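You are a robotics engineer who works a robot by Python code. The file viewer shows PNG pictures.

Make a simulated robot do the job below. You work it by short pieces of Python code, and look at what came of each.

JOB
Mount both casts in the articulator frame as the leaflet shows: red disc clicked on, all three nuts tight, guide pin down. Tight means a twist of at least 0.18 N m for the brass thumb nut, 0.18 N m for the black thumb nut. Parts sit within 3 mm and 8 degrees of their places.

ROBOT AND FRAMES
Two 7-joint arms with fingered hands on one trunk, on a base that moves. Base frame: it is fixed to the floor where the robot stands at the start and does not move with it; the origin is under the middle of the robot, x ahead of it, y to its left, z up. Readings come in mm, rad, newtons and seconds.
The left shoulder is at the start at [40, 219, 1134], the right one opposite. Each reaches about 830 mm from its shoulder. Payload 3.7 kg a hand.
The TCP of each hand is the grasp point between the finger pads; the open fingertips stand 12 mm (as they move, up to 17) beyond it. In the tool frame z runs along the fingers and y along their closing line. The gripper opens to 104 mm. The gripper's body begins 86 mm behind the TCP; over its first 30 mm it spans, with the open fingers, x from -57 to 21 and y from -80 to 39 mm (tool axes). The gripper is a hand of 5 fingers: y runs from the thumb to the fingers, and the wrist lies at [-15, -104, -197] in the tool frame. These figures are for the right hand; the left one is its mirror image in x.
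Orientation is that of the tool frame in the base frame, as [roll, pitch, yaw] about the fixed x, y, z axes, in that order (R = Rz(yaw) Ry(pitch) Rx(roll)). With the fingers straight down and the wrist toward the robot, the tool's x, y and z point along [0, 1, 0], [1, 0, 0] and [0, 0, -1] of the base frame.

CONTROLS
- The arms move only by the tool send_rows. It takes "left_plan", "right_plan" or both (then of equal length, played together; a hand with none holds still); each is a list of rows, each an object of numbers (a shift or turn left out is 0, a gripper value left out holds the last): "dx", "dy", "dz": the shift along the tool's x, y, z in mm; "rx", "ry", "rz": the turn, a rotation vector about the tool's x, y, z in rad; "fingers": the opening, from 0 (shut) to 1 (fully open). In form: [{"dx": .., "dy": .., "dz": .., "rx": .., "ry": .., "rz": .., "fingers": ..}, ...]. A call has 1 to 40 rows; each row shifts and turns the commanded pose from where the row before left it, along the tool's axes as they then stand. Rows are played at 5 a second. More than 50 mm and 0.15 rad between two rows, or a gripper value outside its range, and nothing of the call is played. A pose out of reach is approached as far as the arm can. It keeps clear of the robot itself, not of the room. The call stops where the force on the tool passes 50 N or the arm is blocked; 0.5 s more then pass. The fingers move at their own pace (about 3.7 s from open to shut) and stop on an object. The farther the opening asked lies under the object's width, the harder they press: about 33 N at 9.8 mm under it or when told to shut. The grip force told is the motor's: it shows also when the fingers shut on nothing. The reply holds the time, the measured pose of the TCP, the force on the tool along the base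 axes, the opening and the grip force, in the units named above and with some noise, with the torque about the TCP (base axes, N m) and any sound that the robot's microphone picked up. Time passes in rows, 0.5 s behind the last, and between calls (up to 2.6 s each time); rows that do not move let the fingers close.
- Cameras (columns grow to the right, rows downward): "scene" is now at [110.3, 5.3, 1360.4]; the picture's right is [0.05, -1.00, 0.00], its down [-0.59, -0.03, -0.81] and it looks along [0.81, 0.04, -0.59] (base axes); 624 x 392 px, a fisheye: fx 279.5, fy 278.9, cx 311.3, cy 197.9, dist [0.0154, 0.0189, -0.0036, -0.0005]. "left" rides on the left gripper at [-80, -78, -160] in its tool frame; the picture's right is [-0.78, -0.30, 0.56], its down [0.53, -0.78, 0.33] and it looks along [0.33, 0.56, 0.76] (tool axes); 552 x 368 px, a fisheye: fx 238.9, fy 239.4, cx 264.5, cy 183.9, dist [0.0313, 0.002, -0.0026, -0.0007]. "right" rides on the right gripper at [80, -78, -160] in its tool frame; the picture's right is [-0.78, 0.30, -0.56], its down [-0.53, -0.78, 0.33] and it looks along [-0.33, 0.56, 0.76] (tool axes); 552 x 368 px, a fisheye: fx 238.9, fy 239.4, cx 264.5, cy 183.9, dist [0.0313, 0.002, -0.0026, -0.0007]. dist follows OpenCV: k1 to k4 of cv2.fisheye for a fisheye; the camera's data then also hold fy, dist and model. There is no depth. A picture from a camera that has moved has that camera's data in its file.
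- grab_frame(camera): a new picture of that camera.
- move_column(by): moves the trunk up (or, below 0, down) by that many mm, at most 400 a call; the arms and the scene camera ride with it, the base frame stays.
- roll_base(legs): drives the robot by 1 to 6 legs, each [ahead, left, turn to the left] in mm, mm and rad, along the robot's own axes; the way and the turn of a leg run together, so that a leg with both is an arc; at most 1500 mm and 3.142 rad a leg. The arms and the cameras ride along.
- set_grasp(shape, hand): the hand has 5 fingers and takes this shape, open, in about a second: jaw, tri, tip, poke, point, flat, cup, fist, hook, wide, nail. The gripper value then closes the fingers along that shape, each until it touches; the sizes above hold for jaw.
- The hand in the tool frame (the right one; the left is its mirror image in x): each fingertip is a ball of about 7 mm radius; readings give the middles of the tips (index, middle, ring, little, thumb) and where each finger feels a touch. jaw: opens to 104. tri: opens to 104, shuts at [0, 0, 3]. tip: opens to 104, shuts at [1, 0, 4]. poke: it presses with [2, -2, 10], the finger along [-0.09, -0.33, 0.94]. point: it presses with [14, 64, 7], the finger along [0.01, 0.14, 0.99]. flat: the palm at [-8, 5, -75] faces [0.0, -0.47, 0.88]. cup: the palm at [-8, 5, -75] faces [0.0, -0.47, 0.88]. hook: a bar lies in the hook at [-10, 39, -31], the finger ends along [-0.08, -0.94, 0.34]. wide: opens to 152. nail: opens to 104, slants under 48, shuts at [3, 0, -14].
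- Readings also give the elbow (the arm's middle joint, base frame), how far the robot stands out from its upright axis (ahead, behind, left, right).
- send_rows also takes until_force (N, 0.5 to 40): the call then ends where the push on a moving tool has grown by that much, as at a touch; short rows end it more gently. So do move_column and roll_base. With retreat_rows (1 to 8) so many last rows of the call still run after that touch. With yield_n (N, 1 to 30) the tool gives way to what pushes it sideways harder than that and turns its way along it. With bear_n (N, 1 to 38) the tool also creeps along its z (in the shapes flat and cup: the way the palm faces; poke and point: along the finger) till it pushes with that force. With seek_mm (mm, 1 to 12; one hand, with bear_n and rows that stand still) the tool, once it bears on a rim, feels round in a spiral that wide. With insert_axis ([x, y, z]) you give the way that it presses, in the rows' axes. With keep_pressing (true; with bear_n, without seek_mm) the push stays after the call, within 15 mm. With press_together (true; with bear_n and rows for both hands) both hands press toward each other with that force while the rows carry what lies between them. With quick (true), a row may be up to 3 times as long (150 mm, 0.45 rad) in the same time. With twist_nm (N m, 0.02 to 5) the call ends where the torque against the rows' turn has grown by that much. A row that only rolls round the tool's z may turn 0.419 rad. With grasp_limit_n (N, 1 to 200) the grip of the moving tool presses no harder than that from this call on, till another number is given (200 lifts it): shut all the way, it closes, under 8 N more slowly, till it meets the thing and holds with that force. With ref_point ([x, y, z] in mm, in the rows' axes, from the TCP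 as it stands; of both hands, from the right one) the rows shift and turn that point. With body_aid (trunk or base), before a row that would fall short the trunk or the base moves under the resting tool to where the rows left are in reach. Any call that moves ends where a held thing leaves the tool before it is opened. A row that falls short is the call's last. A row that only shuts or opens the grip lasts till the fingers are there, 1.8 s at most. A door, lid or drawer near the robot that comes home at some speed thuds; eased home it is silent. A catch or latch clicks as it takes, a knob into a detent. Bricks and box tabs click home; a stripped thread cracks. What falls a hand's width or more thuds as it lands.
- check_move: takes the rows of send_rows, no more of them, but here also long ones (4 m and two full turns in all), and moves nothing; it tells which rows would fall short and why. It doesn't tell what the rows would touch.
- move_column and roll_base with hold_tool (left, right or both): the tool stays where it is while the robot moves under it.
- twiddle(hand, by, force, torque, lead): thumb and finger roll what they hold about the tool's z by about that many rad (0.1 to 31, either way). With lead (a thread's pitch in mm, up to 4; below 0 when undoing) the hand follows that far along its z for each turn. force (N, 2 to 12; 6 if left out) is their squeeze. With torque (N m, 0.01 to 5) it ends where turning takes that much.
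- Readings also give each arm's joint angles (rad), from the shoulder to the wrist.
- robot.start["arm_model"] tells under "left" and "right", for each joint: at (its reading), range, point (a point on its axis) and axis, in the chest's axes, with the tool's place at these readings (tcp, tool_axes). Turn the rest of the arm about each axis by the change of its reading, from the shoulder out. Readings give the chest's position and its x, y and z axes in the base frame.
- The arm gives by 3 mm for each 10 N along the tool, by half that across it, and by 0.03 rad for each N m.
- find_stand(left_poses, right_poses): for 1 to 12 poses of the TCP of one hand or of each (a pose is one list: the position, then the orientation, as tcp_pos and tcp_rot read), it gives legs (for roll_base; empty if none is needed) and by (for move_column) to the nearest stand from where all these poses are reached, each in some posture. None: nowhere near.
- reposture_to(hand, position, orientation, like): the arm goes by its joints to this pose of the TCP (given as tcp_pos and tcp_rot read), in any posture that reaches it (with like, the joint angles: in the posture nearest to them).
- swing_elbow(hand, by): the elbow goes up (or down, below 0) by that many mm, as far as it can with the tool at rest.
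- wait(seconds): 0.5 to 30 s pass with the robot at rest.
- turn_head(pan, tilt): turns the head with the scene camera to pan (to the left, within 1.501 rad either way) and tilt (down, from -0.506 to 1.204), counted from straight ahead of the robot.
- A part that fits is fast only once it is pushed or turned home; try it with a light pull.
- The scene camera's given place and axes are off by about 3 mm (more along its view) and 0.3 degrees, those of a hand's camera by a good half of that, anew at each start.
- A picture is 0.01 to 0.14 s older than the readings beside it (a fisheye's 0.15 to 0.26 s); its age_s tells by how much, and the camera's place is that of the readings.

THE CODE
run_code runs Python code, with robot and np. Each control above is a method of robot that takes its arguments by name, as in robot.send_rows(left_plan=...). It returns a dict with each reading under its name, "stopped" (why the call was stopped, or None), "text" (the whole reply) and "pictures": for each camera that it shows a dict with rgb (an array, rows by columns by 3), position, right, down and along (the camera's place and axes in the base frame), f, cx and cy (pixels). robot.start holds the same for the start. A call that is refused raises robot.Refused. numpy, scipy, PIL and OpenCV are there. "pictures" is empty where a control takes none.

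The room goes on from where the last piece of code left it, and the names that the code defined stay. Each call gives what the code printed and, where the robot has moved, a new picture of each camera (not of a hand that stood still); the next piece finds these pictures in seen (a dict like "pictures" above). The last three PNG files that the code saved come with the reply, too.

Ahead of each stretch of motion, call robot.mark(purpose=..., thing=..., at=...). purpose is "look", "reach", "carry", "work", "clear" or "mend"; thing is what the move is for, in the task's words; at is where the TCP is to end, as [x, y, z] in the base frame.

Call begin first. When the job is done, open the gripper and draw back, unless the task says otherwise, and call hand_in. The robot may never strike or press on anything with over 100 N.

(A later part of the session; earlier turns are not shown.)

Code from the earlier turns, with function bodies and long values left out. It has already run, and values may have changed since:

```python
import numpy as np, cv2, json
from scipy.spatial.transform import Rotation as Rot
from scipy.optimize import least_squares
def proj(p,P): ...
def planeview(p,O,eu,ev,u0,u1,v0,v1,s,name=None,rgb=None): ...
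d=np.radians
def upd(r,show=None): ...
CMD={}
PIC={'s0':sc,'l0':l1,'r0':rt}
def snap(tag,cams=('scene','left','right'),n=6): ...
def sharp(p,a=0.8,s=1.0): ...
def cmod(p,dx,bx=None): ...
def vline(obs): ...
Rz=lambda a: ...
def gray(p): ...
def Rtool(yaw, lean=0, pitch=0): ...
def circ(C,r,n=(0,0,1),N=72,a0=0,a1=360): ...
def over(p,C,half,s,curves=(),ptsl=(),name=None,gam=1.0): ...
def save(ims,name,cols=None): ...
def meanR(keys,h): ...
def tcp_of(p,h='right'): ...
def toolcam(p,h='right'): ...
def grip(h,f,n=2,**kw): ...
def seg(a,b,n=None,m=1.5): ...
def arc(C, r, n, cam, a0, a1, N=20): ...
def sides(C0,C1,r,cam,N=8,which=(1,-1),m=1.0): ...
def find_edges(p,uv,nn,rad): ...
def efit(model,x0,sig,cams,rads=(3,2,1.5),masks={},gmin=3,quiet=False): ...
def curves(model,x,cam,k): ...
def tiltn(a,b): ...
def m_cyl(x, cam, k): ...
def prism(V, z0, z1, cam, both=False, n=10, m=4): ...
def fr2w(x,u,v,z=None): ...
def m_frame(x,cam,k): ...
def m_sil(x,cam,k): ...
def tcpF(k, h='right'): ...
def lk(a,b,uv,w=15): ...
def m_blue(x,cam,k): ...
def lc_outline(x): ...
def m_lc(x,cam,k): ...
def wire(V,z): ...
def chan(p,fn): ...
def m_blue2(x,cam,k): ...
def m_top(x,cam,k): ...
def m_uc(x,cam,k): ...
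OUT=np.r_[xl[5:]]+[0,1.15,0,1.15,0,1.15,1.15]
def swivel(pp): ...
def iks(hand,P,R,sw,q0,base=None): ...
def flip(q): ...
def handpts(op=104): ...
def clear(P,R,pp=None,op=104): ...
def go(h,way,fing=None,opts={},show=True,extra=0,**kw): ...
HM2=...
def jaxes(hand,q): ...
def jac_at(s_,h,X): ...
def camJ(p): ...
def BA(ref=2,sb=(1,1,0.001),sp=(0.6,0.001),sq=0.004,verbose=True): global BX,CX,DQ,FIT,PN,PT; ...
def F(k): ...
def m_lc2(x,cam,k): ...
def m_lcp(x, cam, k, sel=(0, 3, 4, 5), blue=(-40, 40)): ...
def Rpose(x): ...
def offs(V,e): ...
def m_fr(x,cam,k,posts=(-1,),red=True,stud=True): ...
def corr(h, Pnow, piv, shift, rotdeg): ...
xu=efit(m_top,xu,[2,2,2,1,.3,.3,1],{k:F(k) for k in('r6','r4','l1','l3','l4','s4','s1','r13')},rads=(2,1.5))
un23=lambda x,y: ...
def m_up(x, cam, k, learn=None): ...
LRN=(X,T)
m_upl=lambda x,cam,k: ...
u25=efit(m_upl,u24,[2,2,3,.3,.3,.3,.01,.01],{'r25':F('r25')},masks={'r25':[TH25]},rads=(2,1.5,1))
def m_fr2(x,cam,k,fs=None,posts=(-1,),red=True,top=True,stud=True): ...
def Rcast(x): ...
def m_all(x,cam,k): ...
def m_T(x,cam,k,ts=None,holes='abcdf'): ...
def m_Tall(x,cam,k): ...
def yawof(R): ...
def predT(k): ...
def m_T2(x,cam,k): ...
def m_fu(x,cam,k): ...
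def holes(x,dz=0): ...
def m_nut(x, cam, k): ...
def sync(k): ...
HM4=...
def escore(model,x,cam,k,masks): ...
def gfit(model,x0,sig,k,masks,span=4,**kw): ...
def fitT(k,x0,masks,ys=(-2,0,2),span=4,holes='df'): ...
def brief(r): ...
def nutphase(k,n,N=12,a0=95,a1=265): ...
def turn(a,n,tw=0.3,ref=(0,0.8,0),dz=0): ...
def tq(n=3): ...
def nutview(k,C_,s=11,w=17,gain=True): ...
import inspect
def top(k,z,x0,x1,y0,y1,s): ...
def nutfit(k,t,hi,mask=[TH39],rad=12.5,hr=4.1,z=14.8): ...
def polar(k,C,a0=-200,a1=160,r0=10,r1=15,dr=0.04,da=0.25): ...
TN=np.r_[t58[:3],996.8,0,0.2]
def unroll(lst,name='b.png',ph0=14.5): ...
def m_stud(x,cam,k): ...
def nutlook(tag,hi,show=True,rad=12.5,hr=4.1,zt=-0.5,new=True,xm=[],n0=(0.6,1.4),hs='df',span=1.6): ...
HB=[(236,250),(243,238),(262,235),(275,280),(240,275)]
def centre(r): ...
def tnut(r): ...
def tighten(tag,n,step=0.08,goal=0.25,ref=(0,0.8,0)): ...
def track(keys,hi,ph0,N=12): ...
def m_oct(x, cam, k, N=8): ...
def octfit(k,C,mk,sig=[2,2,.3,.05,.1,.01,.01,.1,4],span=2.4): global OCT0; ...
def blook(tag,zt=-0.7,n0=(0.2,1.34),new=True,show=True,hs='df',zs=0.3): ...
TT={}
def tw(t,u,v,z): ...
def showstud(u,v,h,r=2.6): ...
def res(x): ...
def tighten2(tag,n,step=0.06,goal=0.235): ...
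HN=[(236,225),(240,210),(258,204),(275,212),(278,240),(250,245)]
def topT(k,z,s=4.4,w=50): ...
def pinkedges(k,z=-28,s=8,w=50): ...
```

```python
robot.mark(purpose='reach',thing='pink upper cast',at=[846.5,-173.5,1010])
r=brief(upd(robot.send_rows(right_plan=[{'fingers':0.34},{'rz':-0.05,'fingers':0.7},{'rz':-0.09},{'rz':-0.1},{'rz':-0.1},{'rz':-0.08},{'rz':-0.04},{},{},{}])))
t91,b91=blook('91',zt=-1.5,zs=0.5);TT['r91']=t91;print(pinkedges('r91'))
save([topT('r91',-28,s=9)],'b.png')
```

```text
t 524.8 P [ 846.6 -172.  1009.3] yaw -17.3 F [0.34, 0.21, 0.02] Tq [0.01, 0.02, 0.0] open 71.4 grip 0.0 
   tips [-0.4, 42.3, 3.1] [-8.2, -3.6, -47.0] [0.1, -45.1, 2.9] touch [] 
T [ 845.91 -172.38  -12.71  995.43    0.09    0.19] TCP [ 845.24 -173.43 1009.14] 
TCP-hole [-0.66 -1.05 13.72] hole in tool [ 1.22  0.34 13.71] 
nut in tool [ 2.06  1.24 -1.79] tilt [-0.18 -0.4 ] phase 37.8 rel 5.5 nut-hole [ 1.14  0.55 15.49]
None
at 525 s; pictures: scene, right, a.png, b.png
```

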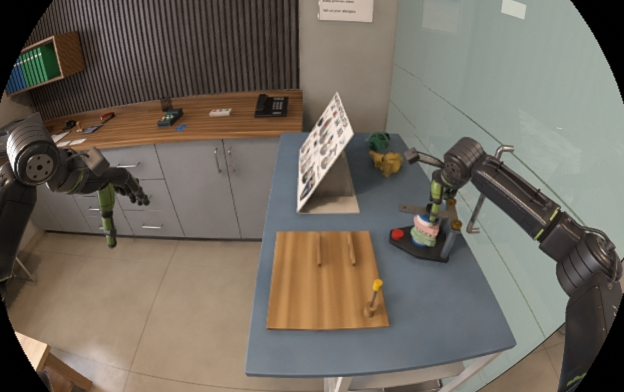

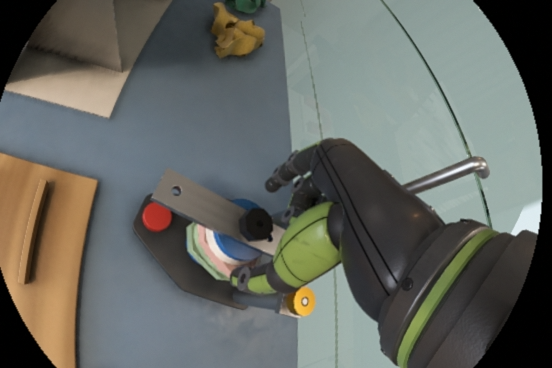

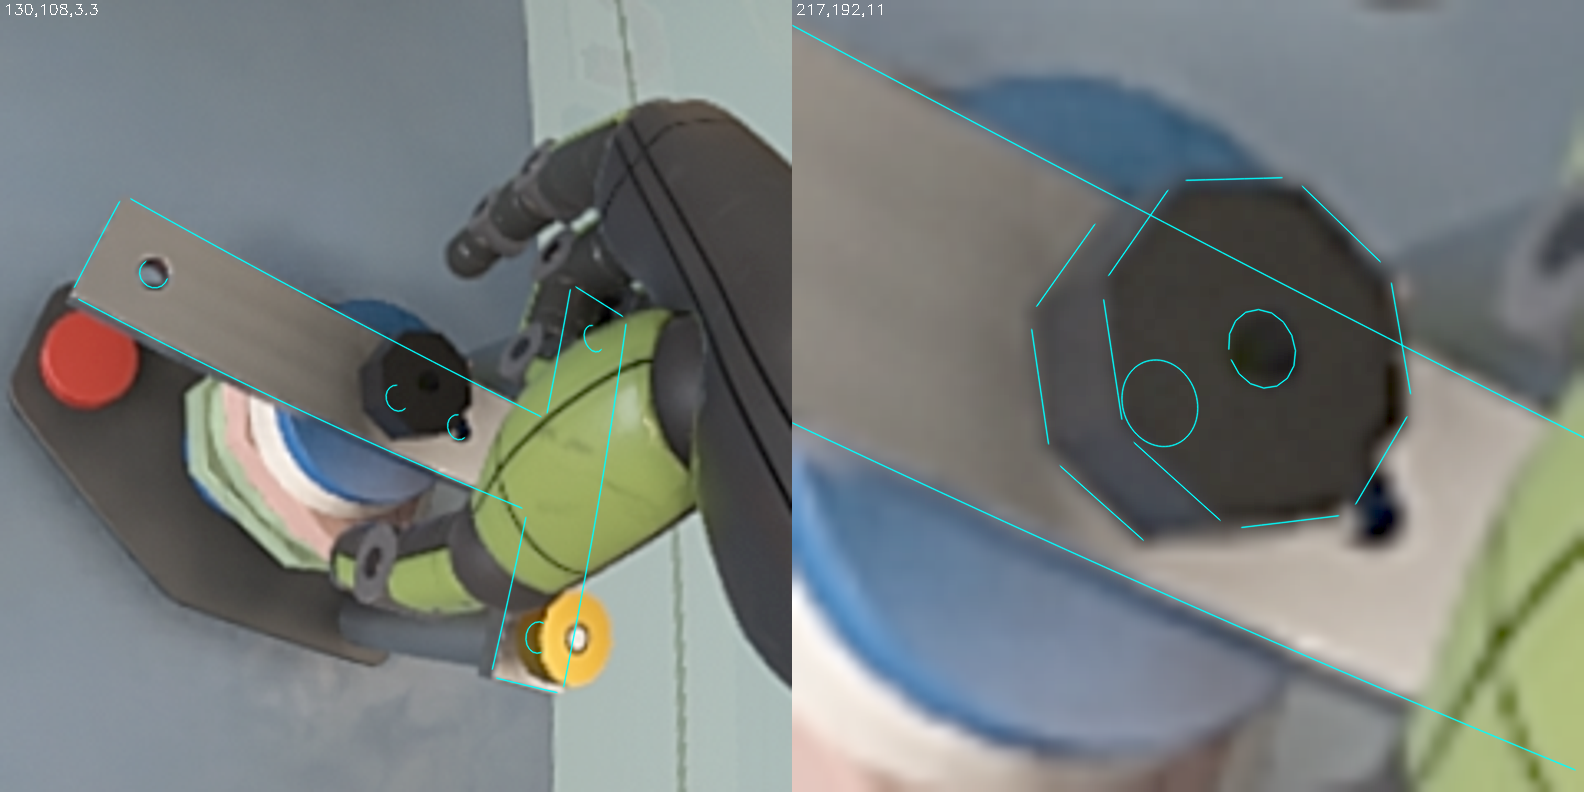

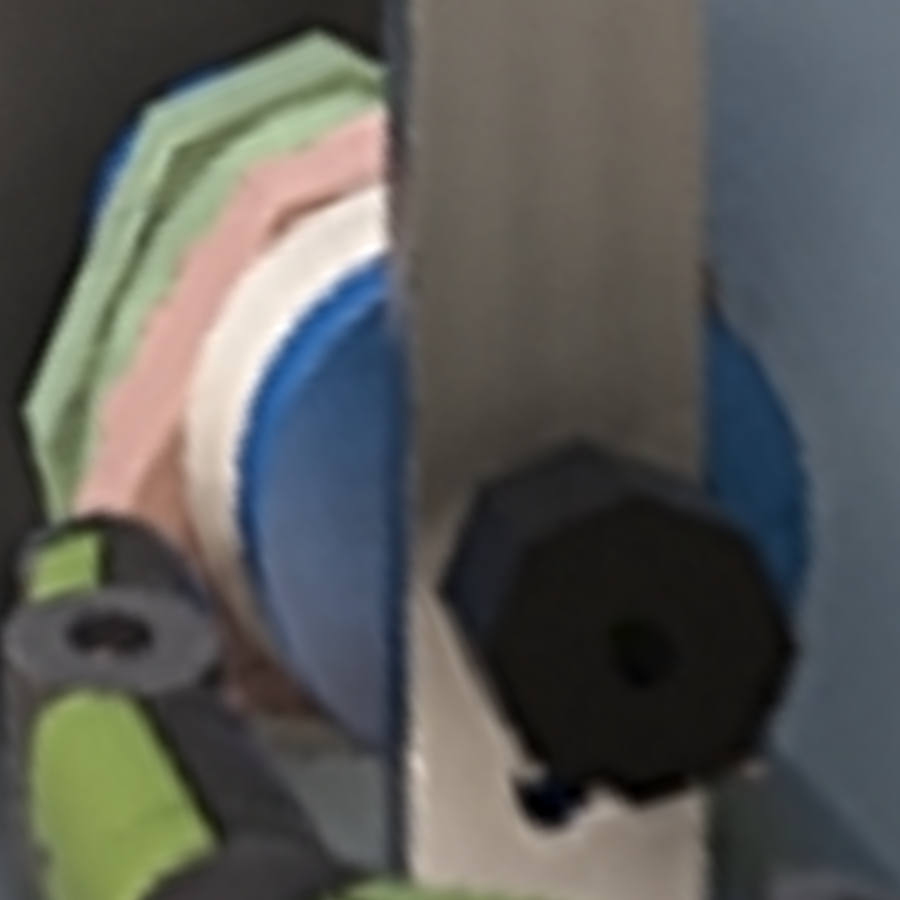

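```python
TN[:3]=[846.2,-174,-12.5];P,R=tcpF('r91');CMD['right']=(P,R);Pg=P+R@[1.7,0,20.3]
robot.mark(purpose='mend',thing='pink upper cast',at=[float(x) for x in Pg])
r=go('right',[(Pg,R)],v=4.5,opts=dict(until_force=3.5),extra=2,show=False);brief(r)
if not r['stopped']:
    r=brief(upd(robot.send_rows(right_plan=[{'fingers':0.46},{},{},{}],grasp_limit_n=10)))
snap('92',('right','scene'));k='r92'
over(F(k),tw(TN,0,0,-10),110,4.5,curves(m_T,TN,F(k),0)[:8],name='a.png',gam=0.7);
```

```text
7 rows; err [ 0.79 -0.27  0.46] [-0.02 -0.   -0.04] stopped: None
t 526.8 P [ 846.5 -172.1  989.3] yaw -17.3 F [-0.18, 0.0, 0.12] Tq [-0.03, -0.01, -0.01] open 71.4 grip 0.0 
   tips [-0.4, 42.3, 3.1] [-8.2, -3.6, -47.0] [0.1, -45.1, 2.9] touch [] 
t 528.9 P [ 846.8 -171.9  989.4] yaw -17.2 F [0.24, -0.1, 0.05] Tq [0.01, -0.01, 0.02] open 50.0 grip 5.9 
   tips [-0.5, 31.2, 4.5] [-9.2, -1.9, -58.0] [-0.4, -34.3, 2.9] touch [[-1.6, 26.4, 4.3], [0.2, -27.8, 3.4]]
at 529 s; pictures: scene, right, a.png
```

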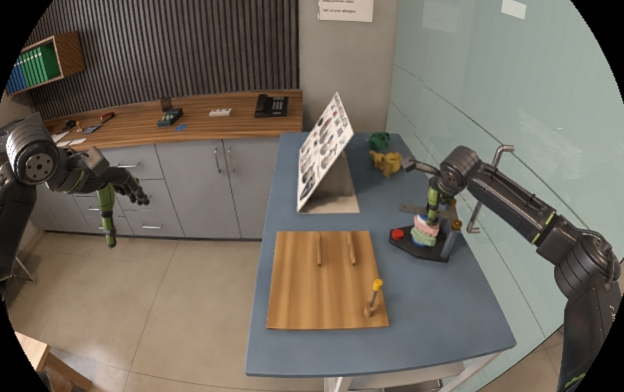

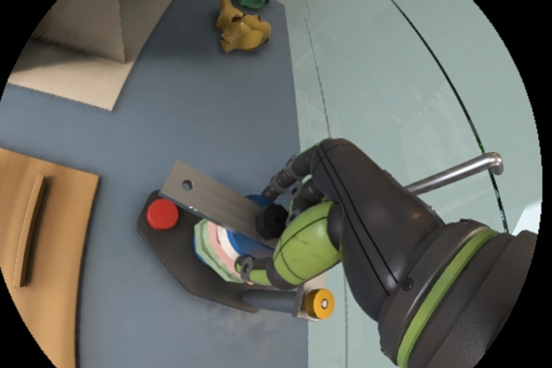

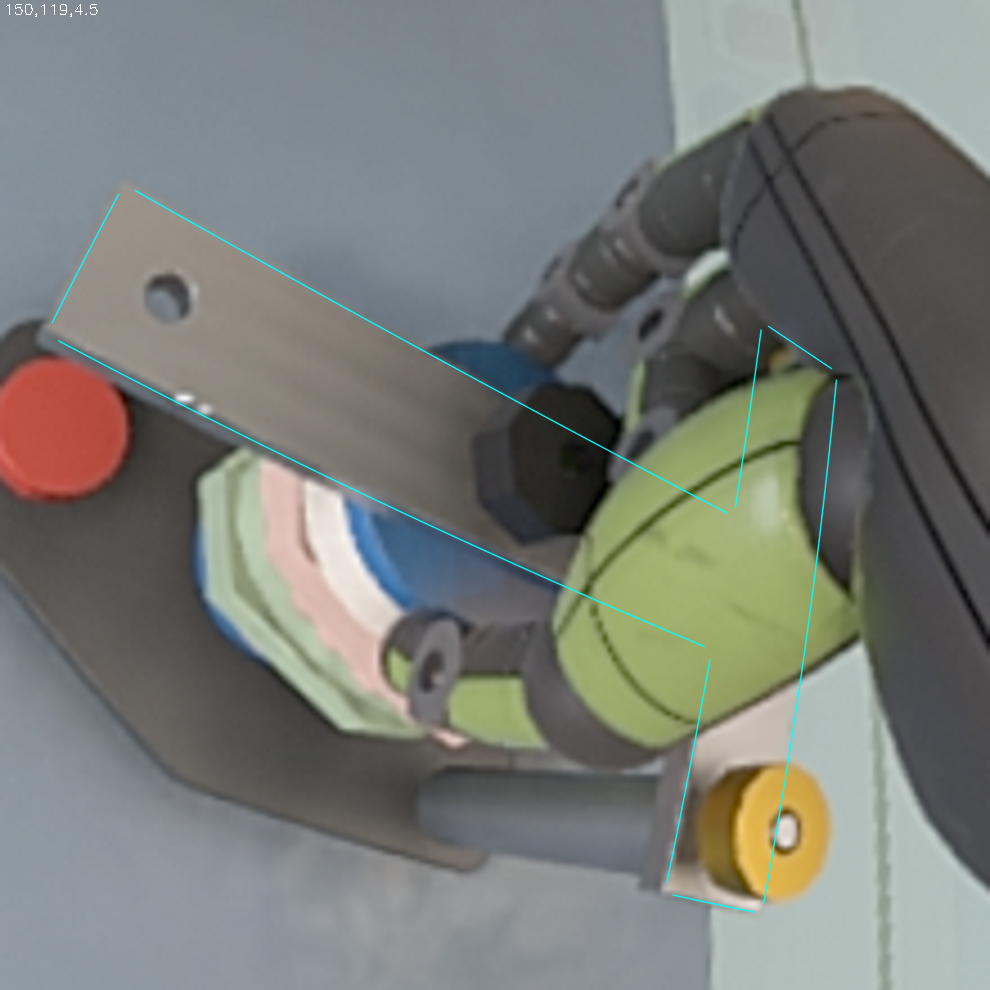

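```python
for i in range(2):
    r=brief(upd(robot.send_rows(right_plan=[{'rz':-0.02,'fingers':0.43},{'rz':-0.02},{'rz':-0.02},{},{}],twist_nm=0.25)))
    snap(f'93_{i}',('right','scene'))
    if r['stopped'] or r['right_torque'][2]<-0.17: break
ks_=['r92']+[k for k in PIC if k.startswith('r93_')]
HT=[(232,262),(240,252),(275,250),(275,290),(240,285)];HN2=[(252,215),(272,200),(292,212),(280,240),(255,238)]
for k in ks_:
    TT[k]=fitT(k,TN,[HM4,HT,HN2],ys=(0,));n=octfit(k,tw(TT[k],1,1,14.6),[[(278,236),(290,218),(300,290),(270,275)]],span=1.6);print(k,TT[k],'nut rel',round((n[8]-TT[k][2])%45,1),n[:3]-holes(TT[k])[2])
save([topT(k,-28,s=6) for k in ks_],'a.png')
save([over(F('s'+k[1:]),np.r_[846,-170,950],30,10,[],gam=0.8) for k in ks_],'b.png')
```

```text
t 530.1 P [ 845.5 -172.3  989.9] yaw -13.9 F [1.45, -0.39, 0.6] Tq [0.0, 0.0, -0.09] open 48.6 grip 9.6 
   tips [0.0, 32.4, 3.7] [-9.2, -1.9, -58.0] [1.0, -33.0, 2.5] touch [[0.4, 27.7, 4.2], [2.0, -26.3, 2.8]] 
t 531.6 P [ 845.5 -172.3  990. ] yaw -10.6 F [1.35, -0.34, 0.35] Tq [-0.04, 0.04, -0.25] open 47.7 grip 10.0 
   tips [-0.6, 32.4, 4.3] [-9.2, -1.9, -58.0] [1.0, -33.0, 2.5] touch [[-1.6, 27.2, 4.8], [0.9, -26.8, 3.2]] 
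r92 [ 846.7  -173.7   -12.53  997.28    0.26    0.29] nut rel 42.1 [ 1.29  1.11 14.63]
r93_0 [ 846.24 -173.82  -12.58  997.07    0.13    0.19] nut rel 42.1 [ 1.31  0.81 14.69]
r93_1 [ 846.36 -174.24  -12.52  996.49    0.11    0.21] nut rel 0.7 [ 1.38  0.8  14.62]
at 532 s; pictures: scene, right, a.png, b.png
```

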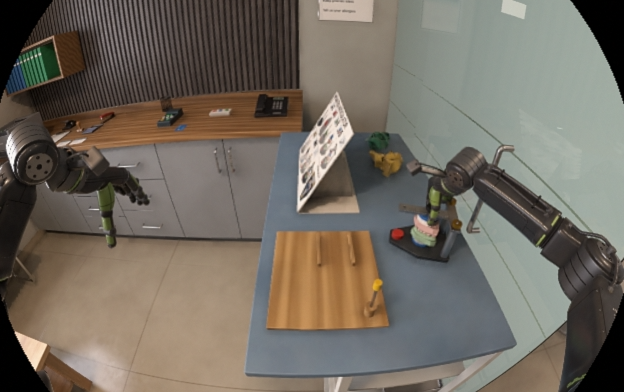

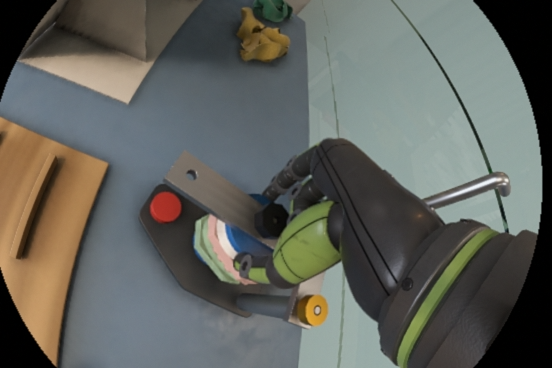

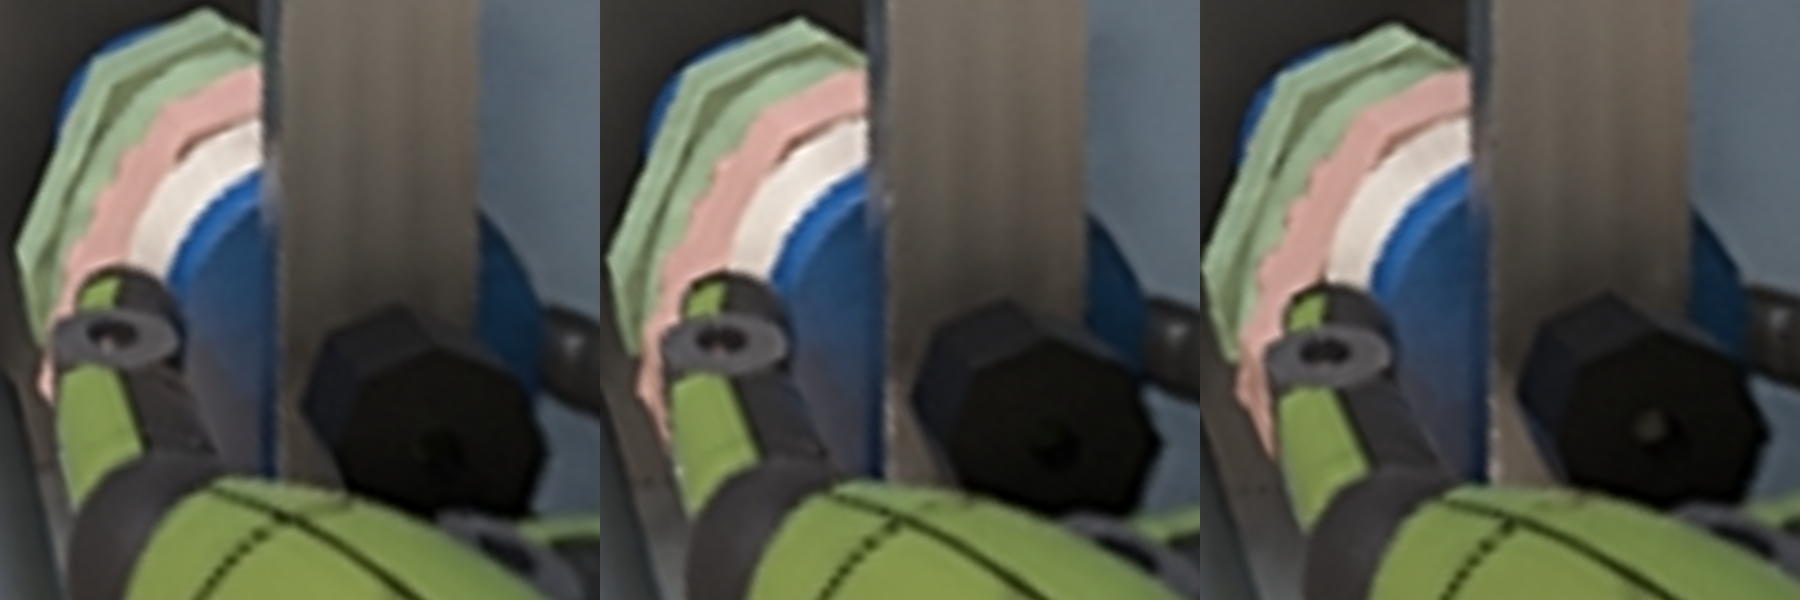

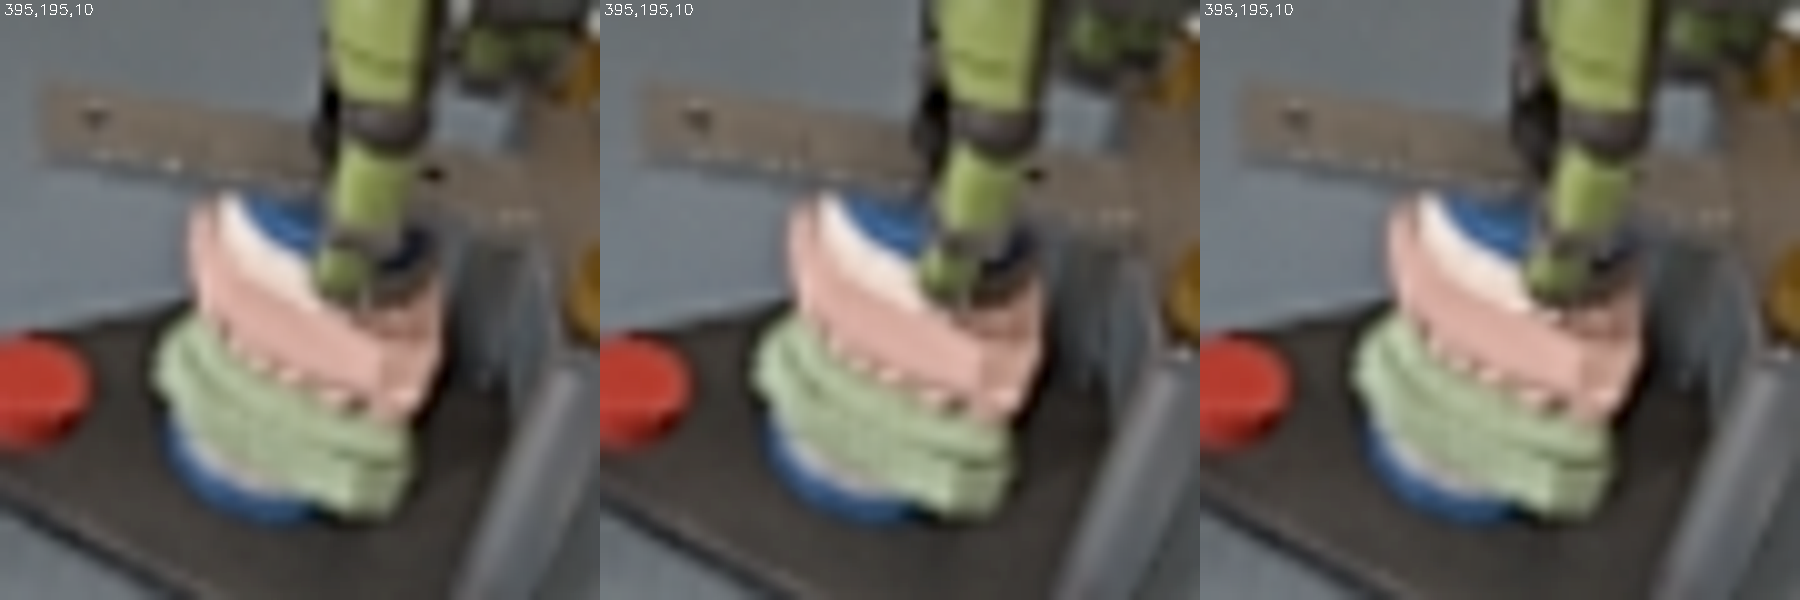

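```python
def pink_pts(g):
    bw,vb,mw,vm,fw,vf,va,zt,rb,rw,zb,zw=g
    V=np.array([(-bw,vb),(bw,vb),(mw,vm),(fw,vf),(0,va),(-fw,vf),(-mw,vm)]);E=[]
    for i,n in enumerate((60,10,36,20,20,36,10)):E.append(seg([*V[i],zt],[*V[(i+1)%7],zt],n,1.2))
    return E
def hidden(X,c,nut):
    # X, c in the T's frame
    h=np.zeros(len(X),bool)
    for z in(0,-8):
        Y=X+(c-X)*((z-X[:,2])/(c[2]-X[:,2]))[:,None];h|=(np.abs(Y[:,0])<15.8)&(Y[:,1]<87)|(Y[:,1]<-47)
    for z,r_ in((-9,28.8),(-16,32.2))+(((4,15.5),(14.6,15.5)) if nut else()):
        Y=X+(c-X)*((z-X[:,2])/(c[2]-X[:,2]))[:,None];h|=(np.hypot(Y[:,0]-1,Y[:,1]-1)<r_)&(X[:,2]<z-1.5)
    return h
def pink_model(g,p,k):
    t=TT[k];Rt=Rcast(t);O=tw(t,0,0,0);c=Rt.T@(F(k)['position']-O);Rp=Rz(d(p[2]));o=np.r_[p[:2],0];lc=dict(position=c-o);Z=np.array([0,0,1.])
    E=[(a@Rp.T,b@Rp.T) for a,b in pink_pts(g)]+[arc(g[10]*Z,g[8],Z,lc,100,260,40),arc((g[10]-7.3)*Z,g[8],Z,lc,-80,80,40),arc(g[11]*Z,g[9],Z,lc,-60,60,30)]
    return np.vstack([e[0] for e in E])+o,np.vstack([e[1] for e in E]),c,O,Rt
def thumbmask(k):
    f=F(k)['rgbf'];P,R=tcpF(k);y=PIC[k]['st']['right_fingertips'][4][1];m=np.zeros(f.shape[:2],np.uint8)
    for q,r_ in(((0,y,3),8.5),((0,y-2,-6),9),((0,y-4,-15),10),((0,y-6,-25),10.5),((0,y-8,-35),11),((0,(y-25)*.7,-45),13),((0,(y-35)*.6,-55),15)):
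        X=P+R@np.array(q,float);uv=proj(F(k),X);cv2.circle(m,(int(uv[0]),int(uv[1])),int(r_*239/np.linalg.norm(X-F(k)['position'])+2.5),1,-1)
    cv2.fillPoly(m,[np.array([(272,255),(280,228),(292,212),(262,200),(262,180),(300,140),(552,135),(552,368),(375,368),(350,290),(285,288)],np.int32)],1);return m
g0=np.array([36.2,-32,39,-19,24.3,23.4,35.9,-27,27.7,30.8,-9,-26.5])
PRE=['r57','r66','r68','r72','r73','r74','r78','r82','r85'];MID=['r86','r87'];POST=['r88','r89_0','r89_1','r89_2','r89_3','r91','r92']
def pshow(g,PP,keys,name):
    ims=[]
    for k in keys:
        X,T,c,O,Rt=pink_model(g,PP[k],k);W=O+X@Rt.T;uv=proj(F(k),W).round().astype(int);ok=~hidden(X,c,k>'r82')&(thumbmask(k)[uv[:,1].clip(0,367),uv[:,0]]==0)
        im=over(F(k),tw(TT[k],-8,-5,-22),48,6,[],gam=0.8);u,v=proj(F(k),tw(TT[k],-8,-5,-22));o=np.array([int(round(u-48)),int(round(v-48))])
        for q in (proj(F(k),W[ok])-o+0.5)*6-0.5: cv2.circle(im,(int(q[0]),int(q[1])),1,(0,255,255),-1)
        ims.append(im)
    save(ims,name,3)
PP={k:np.array([0.8,1.1,1.0 if k in PRE else -7]) for k in PRE+MID+POST}
pshow(g0,PP,['r72','r78','r85','r87','r88','r91'],'a.png')
```

```text
at 532 s; pictures: a.png
```

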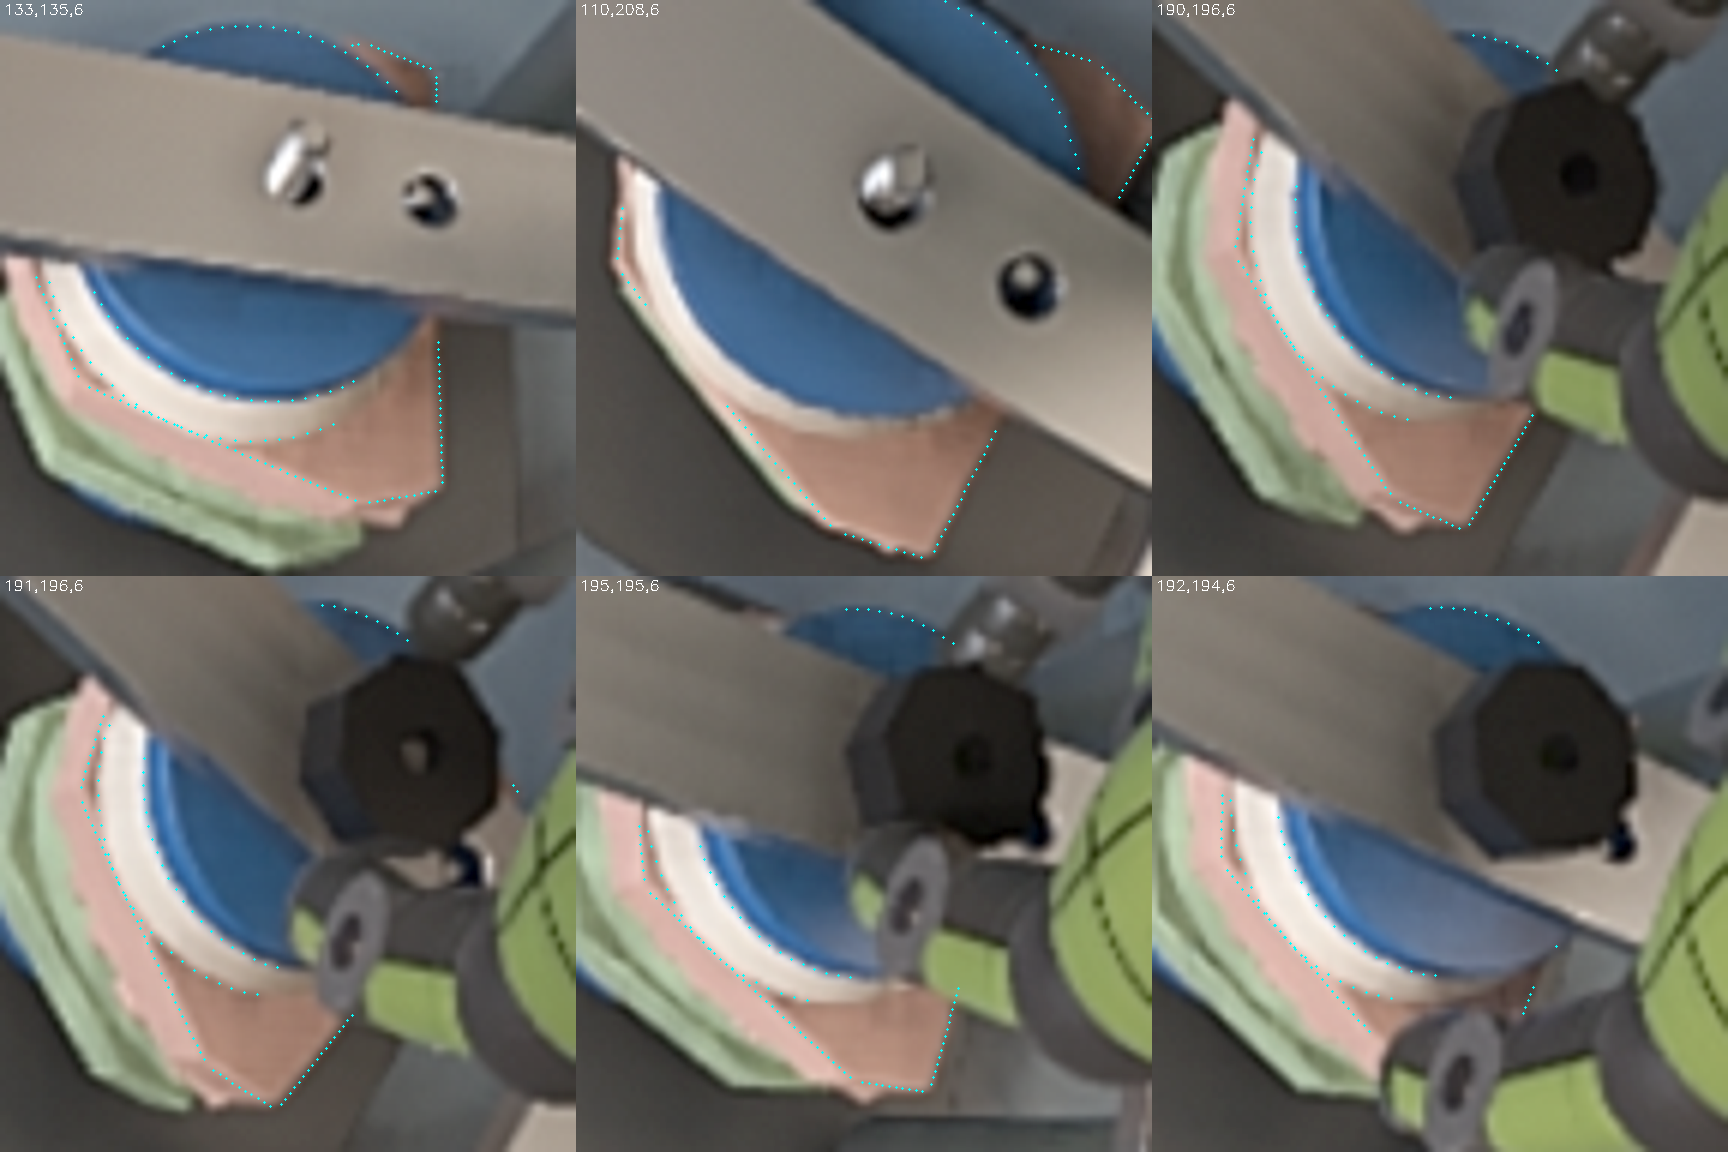

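```python
def pfit(keys,g,PP,freeg=True,rads=(1.5,1.2,1.0),groups=None):
    g=g.copy();PP={k:PP[k].copy() for k in keys};gs=g.copy()
    for rad in rads:
        D={}
        for k in keys:
            X,T,c,O,Rt=pink_model(g,PP[k],k);W=O+X@Rt.T;uv=proj(F(k),W);t=proj(F(k),W+0.1*T@Rt.T)-uv;t/=np.linalg.norm(t,axis=1)[:,None];nn=np.stack([-t[:,1],t[:,0]],1)
            e,gr=find_edges(F(k),uv,nn,rad);ui=uv.round().astype(int);ok=~hidden(X,c,int(k[1:].split('_')[0])>=82)&(thumbmask(k)[ui[:,1].clip(0,367),ui[:,0]]==0)
            rr=np.hypot(*(X[:,:2]-PP[k][:2]).T);ok[:192]&=rr[:192]>34
            D[k]=(e,nn,np.clip(gr/10,0,1)*(gr>2.5)*ok)
        def res(z):
            g_=z[:12] if freeg else g;o=[]
            for i,k in enumerate(keys):
                X,T,c,O,Rt=pink_model(g_,z[12+3*i:15+3*i],k);o.append(((proj(F(k),O+X@Rt.T)-D[k][0])*D[k][1]).sum(1)*D[k][2])
            return np.r_[np.concatenate(o)/0.3,(z[:12]-gs)/1.0]
        s=least_squares(res,np.r_[g,np.concatenate([PP[k] for k in keys])],loss='soft_l1');z=s.x
        if freeg:g=z[:12]
        PP={k:z[12+3*i:15+3*i] for i,k in enumerate(keys)}
    sd=np.sqrt(np.diag(np.linalg.inv(s.jac.T@s.jac)))
    for i,k in enumerate(keys):print(k,PP[k],'+-',sd[12+3*i:15+3*i])
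    return g,PP
gP,P1=pfit(PRE,g0,PP);print(gP);PP.update(P1)
_,P2=pfit(MID+POST,gP,PP,freeg=False);PP.update(P2)
for k in('r72','r78','r82','r85','r91'):
    t=TT[k];g=gfit(lambda x,c_,k:m_fr2(x,c_,k,top=False,stud=False),t-[0,0,0,102.5,0,0],[2,2,1,2,.05,.05],k,[HM2],span=1.6,quiet=True);print(k,'T-frame',(t-g)[:4])
```

```text
r57 [0.49 0.84 2.05] +- [0.12 0.19 0.13]
r66 [1.01 1.2  1.6 ] +- [0.42 0.07 0.21]
r68 [1.13 1.56 0.95] +- [0.36 0.11 0.18]
r72 [0.83 1.53 1.26] +- [0.26 0.14 0.16]
r73 [0.83 1.22 1.31] +- [0.16 0.09 0.12]
r74 [0.82 1.4  1.57] +- [0.17 0.08 0.11]
r78 [1.31 1.25 0.65] +- [0.12 0.08 0.11]
r82 [ 1.36  1.39 -0.02] +- [0.27 0.17 0.2 ]
r85 [1.02 1.51 0.84] +- [0.29 0.19 0.22]
[ 36.34 -31.82  38.98 -19.52  23.5   23.16  35.9  -26.63  27.92  30.79  -8.62 -26.63]
Traceback (most recent call last):
  File "code146", line 23, in <module>
    _,P2=pfit(MID+POST,gP,PP,freeg=False);PP.update(P2)
         ~~~~^^^^^^^^^^^^^^^^^^^^^^^^^^^^
  File "code146", line 19, in pfit
    sd=np.sqrt(np.diag(np.linalg.inv(s.jac.T@s.jac)))
                       ~~~~~~~~~~~~~^^^^^^^^^^^^^^^
numpy.linalg.LinAlgError: Singular matrix
at 532 s; pictures: none, as the robot has not moved
```

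```python
for k in MID+POST[:-1]:
    try: _,P2=pfit([k],gP,PP,freeg=False);PP.update(P2)
    except Exception as e: print(k,e)
for k in('r72','r78','r82','r85','r91'):
    t=TT[k];g=gfit(lambda x,c_,k:m_fr2(x,c_,k,top=False,stud=False),t-[0,0,0,102.5,0,0],[2,2,1,2,.05,.05],k,[HM2],span=1.6,quiet=True);print(k,'T-frame',(t-g)[:4])
```

```text
r86 [ 1.33  1.21 -7.79] +- [0.05 0.08 0.21]
r87 [ 1.31  1.21 -8.02] +- [0.05 0.08 0.2 ]
r88 [ 1.07  0.74 -8.1 ] +- [0.05 0.09 0.2 ]
r89_0 [ 1.24  0.79 -7.91] +- [0.05 0.1  0.19]
r89_1 [ 1.14  0.58 -8.06] +- [0.05 0.09 0.16]
r89_2 [ 1.2   0.48 -7.58] +- [0.06 0.1  0.18]
r89_3 [ 1.41  0.64 -7.51] +- [0.07 0.1  0.17]
r91 [ 1.13  0.68 -7.56] +- [0.06 0.11 0.5 ]
r72 T-frame [ -0.48  -0.46   0.4  102.69]
r78 T-frame [ -0.66  -0.24   0.22 101.57]
r82 T-frame [ -0.8   -0.7    0.37 102.77]
r85 T-frame [ -0.58  -0.18   0.28 102.73]
r91 T-frame [ -0.15  -0.43   0.   100.98]
at 532 s; pictures: none, as the robot has not moved
```

```python
ims=[]
for k in('r86','r87','r88','r89_0','r89_1','r89_2','r89_3','r89_4','r90','r91','r92','r93_1'):
    t=TT[k];Rt=Rcast(t);im=planeview(F(k),tw(t,1.2,0.9,14.5),Rt[:,0],Rt[:,1],-20,20,-20,20,11,rgb=F(k)['rgbf'].astype(np.float32));im=(np.clip(im/130,0,1)**0.6*255).astype(np.uint8).copy()
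    for a in np.radians(np.arange(0,360,45)): cv2.line(im,(int(220+120*np.cos(a)),int(220-120*np.sin(a))),(int(220+140*np.cos(a)),int(220-140*np.sin(a))),(255,0,0),1)
    cv2.putText(im,k,(3,14),0,0.5,(255,255,0),1);ims.append(im)
save(ims,'a.png',4)
```

```text
at 532 s; pictures: a.png
```

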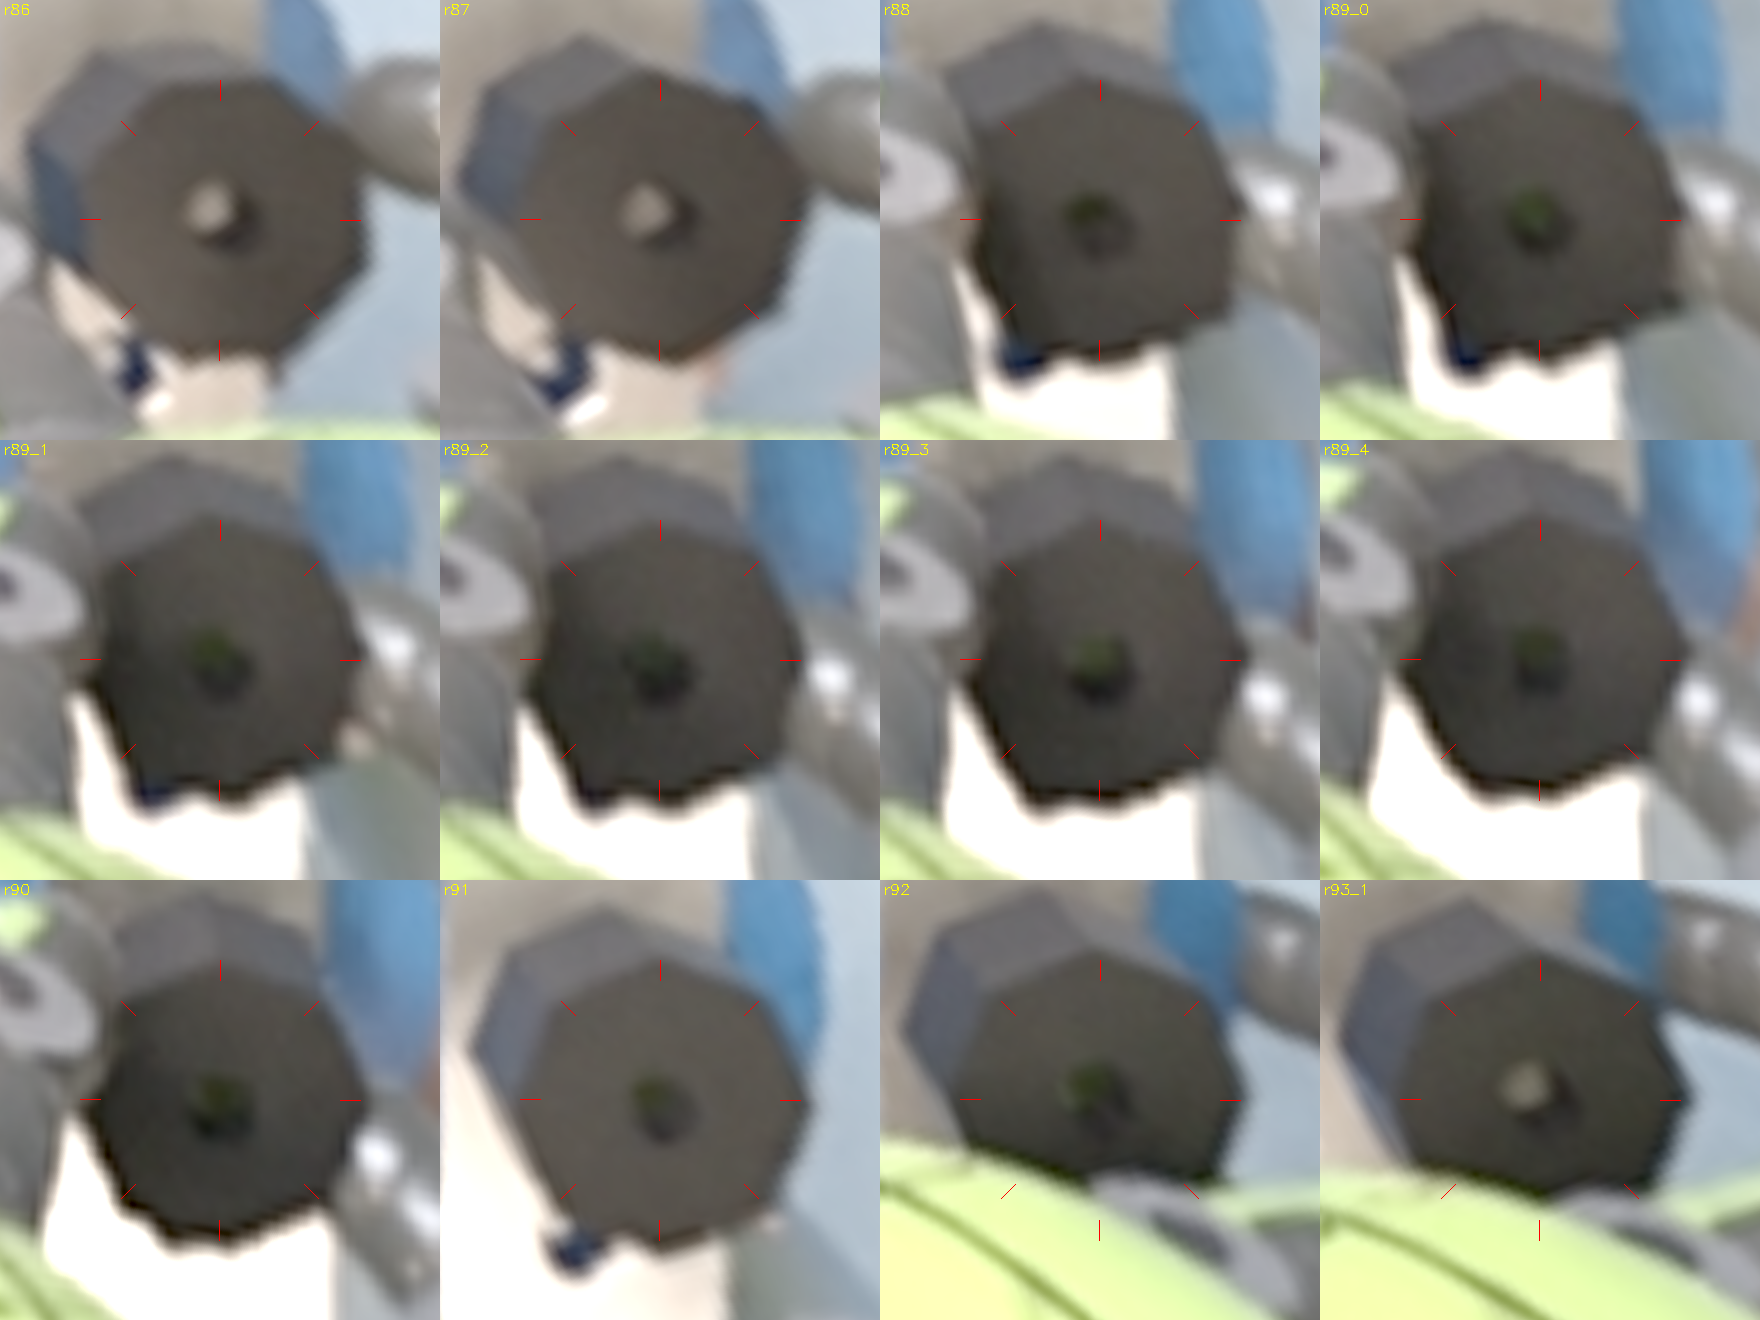

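```python
k='r93_1';t=TT[k];P,R=tcpF(k);Rw=Rtool(-33)
Pw=tw(t,1.25,0.85,13.1)-Rw@[0.3,1.0,0]
robot.mark(purpose='mend',thing='black thumb nut',at=[float(x) for x in Pw])
r=brief(upd(robot.send_rows(right_plan=[{'rz':0.04,'fingers':0.5},{'rz':0.05,'fingers':0.64},{'rz':0.02},{}])))
R2=R@Rot.from_rotvec([0,0,0.105]).as_matrix();CMD['right']=(P,R2)
assert r['right_opening']>58
r=go('right',[(Pw,Rw)],v=5,w=0.08,show=False);brief(r)
r=brief(upd(robot.send_rows(right_plan=[{'fingers':0.33},{}])))
t94,b94=blook('94',zt=-1.5,zs=0.5);TT['r94']=t94;PP['r94']=np.array([1.2,0.8,-7.5]);pfit(['r94'],gP,PP,freeg=False)
```

```text
t 532.9 P [ 846.3 -172.5  990.3] yaw -16.3 F [-0.3, 0.2, -0.2] Tq [0.01, 0.01, -0.06] open 69.0 grip 0.0 
   tips [-1.5, 41.5, 3.5] [-8.8, -2.6, -48.6] [1.2, -40.5, 2.5] touch [] 
6 rows; err [-0.09  0.64  0.82] [ 0.11 -0.25  0.01] stopped: None
t 534.4 P [ 846.7 -172.7 1010.4] yaw -33.0 F [-0.6, 0.3, 0.1] Tq [-0.02, 0.02, 0.0] open 69.0 grip 0.1 
   tips [-1.5, 41.5, 3.5] [-8.8, -2.6, -48.6] [1.2, -40.5, 2.5] touch [] 
t 535.7 P [ 846.6 -172.6 1010. ] yaw -32.9 F [-0.04, 0.05, 0.17] Tq [-0.02, 0.02, 0.0] open 32.6 grip 0.0 
   tips [-0.4, 23.4, 3.7] [-8.7, -3.6, -47.3] [0.0, -24.8, 3.7] touch [] 
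T [ 847.29 -174.55  -12.71  996.37    0.06    0.28] TCP [ 847.87 -173.43 1009.84] 
TCP-hole [ 0.58  1.12 13.47] hole in tool [-1.26  0.11 13.47] 
nut in tool [-0.39  1.17 -1.66] tilt [-0.   -0.46] phase 32.4 rel 0.1 nut-hole [ 1.35  0.15 15.13]
r94 [ 1.13  0.36 -7.34] +- [0.08 0.12 0.24]
at 536 s; pictures: scene, right, a.png
```

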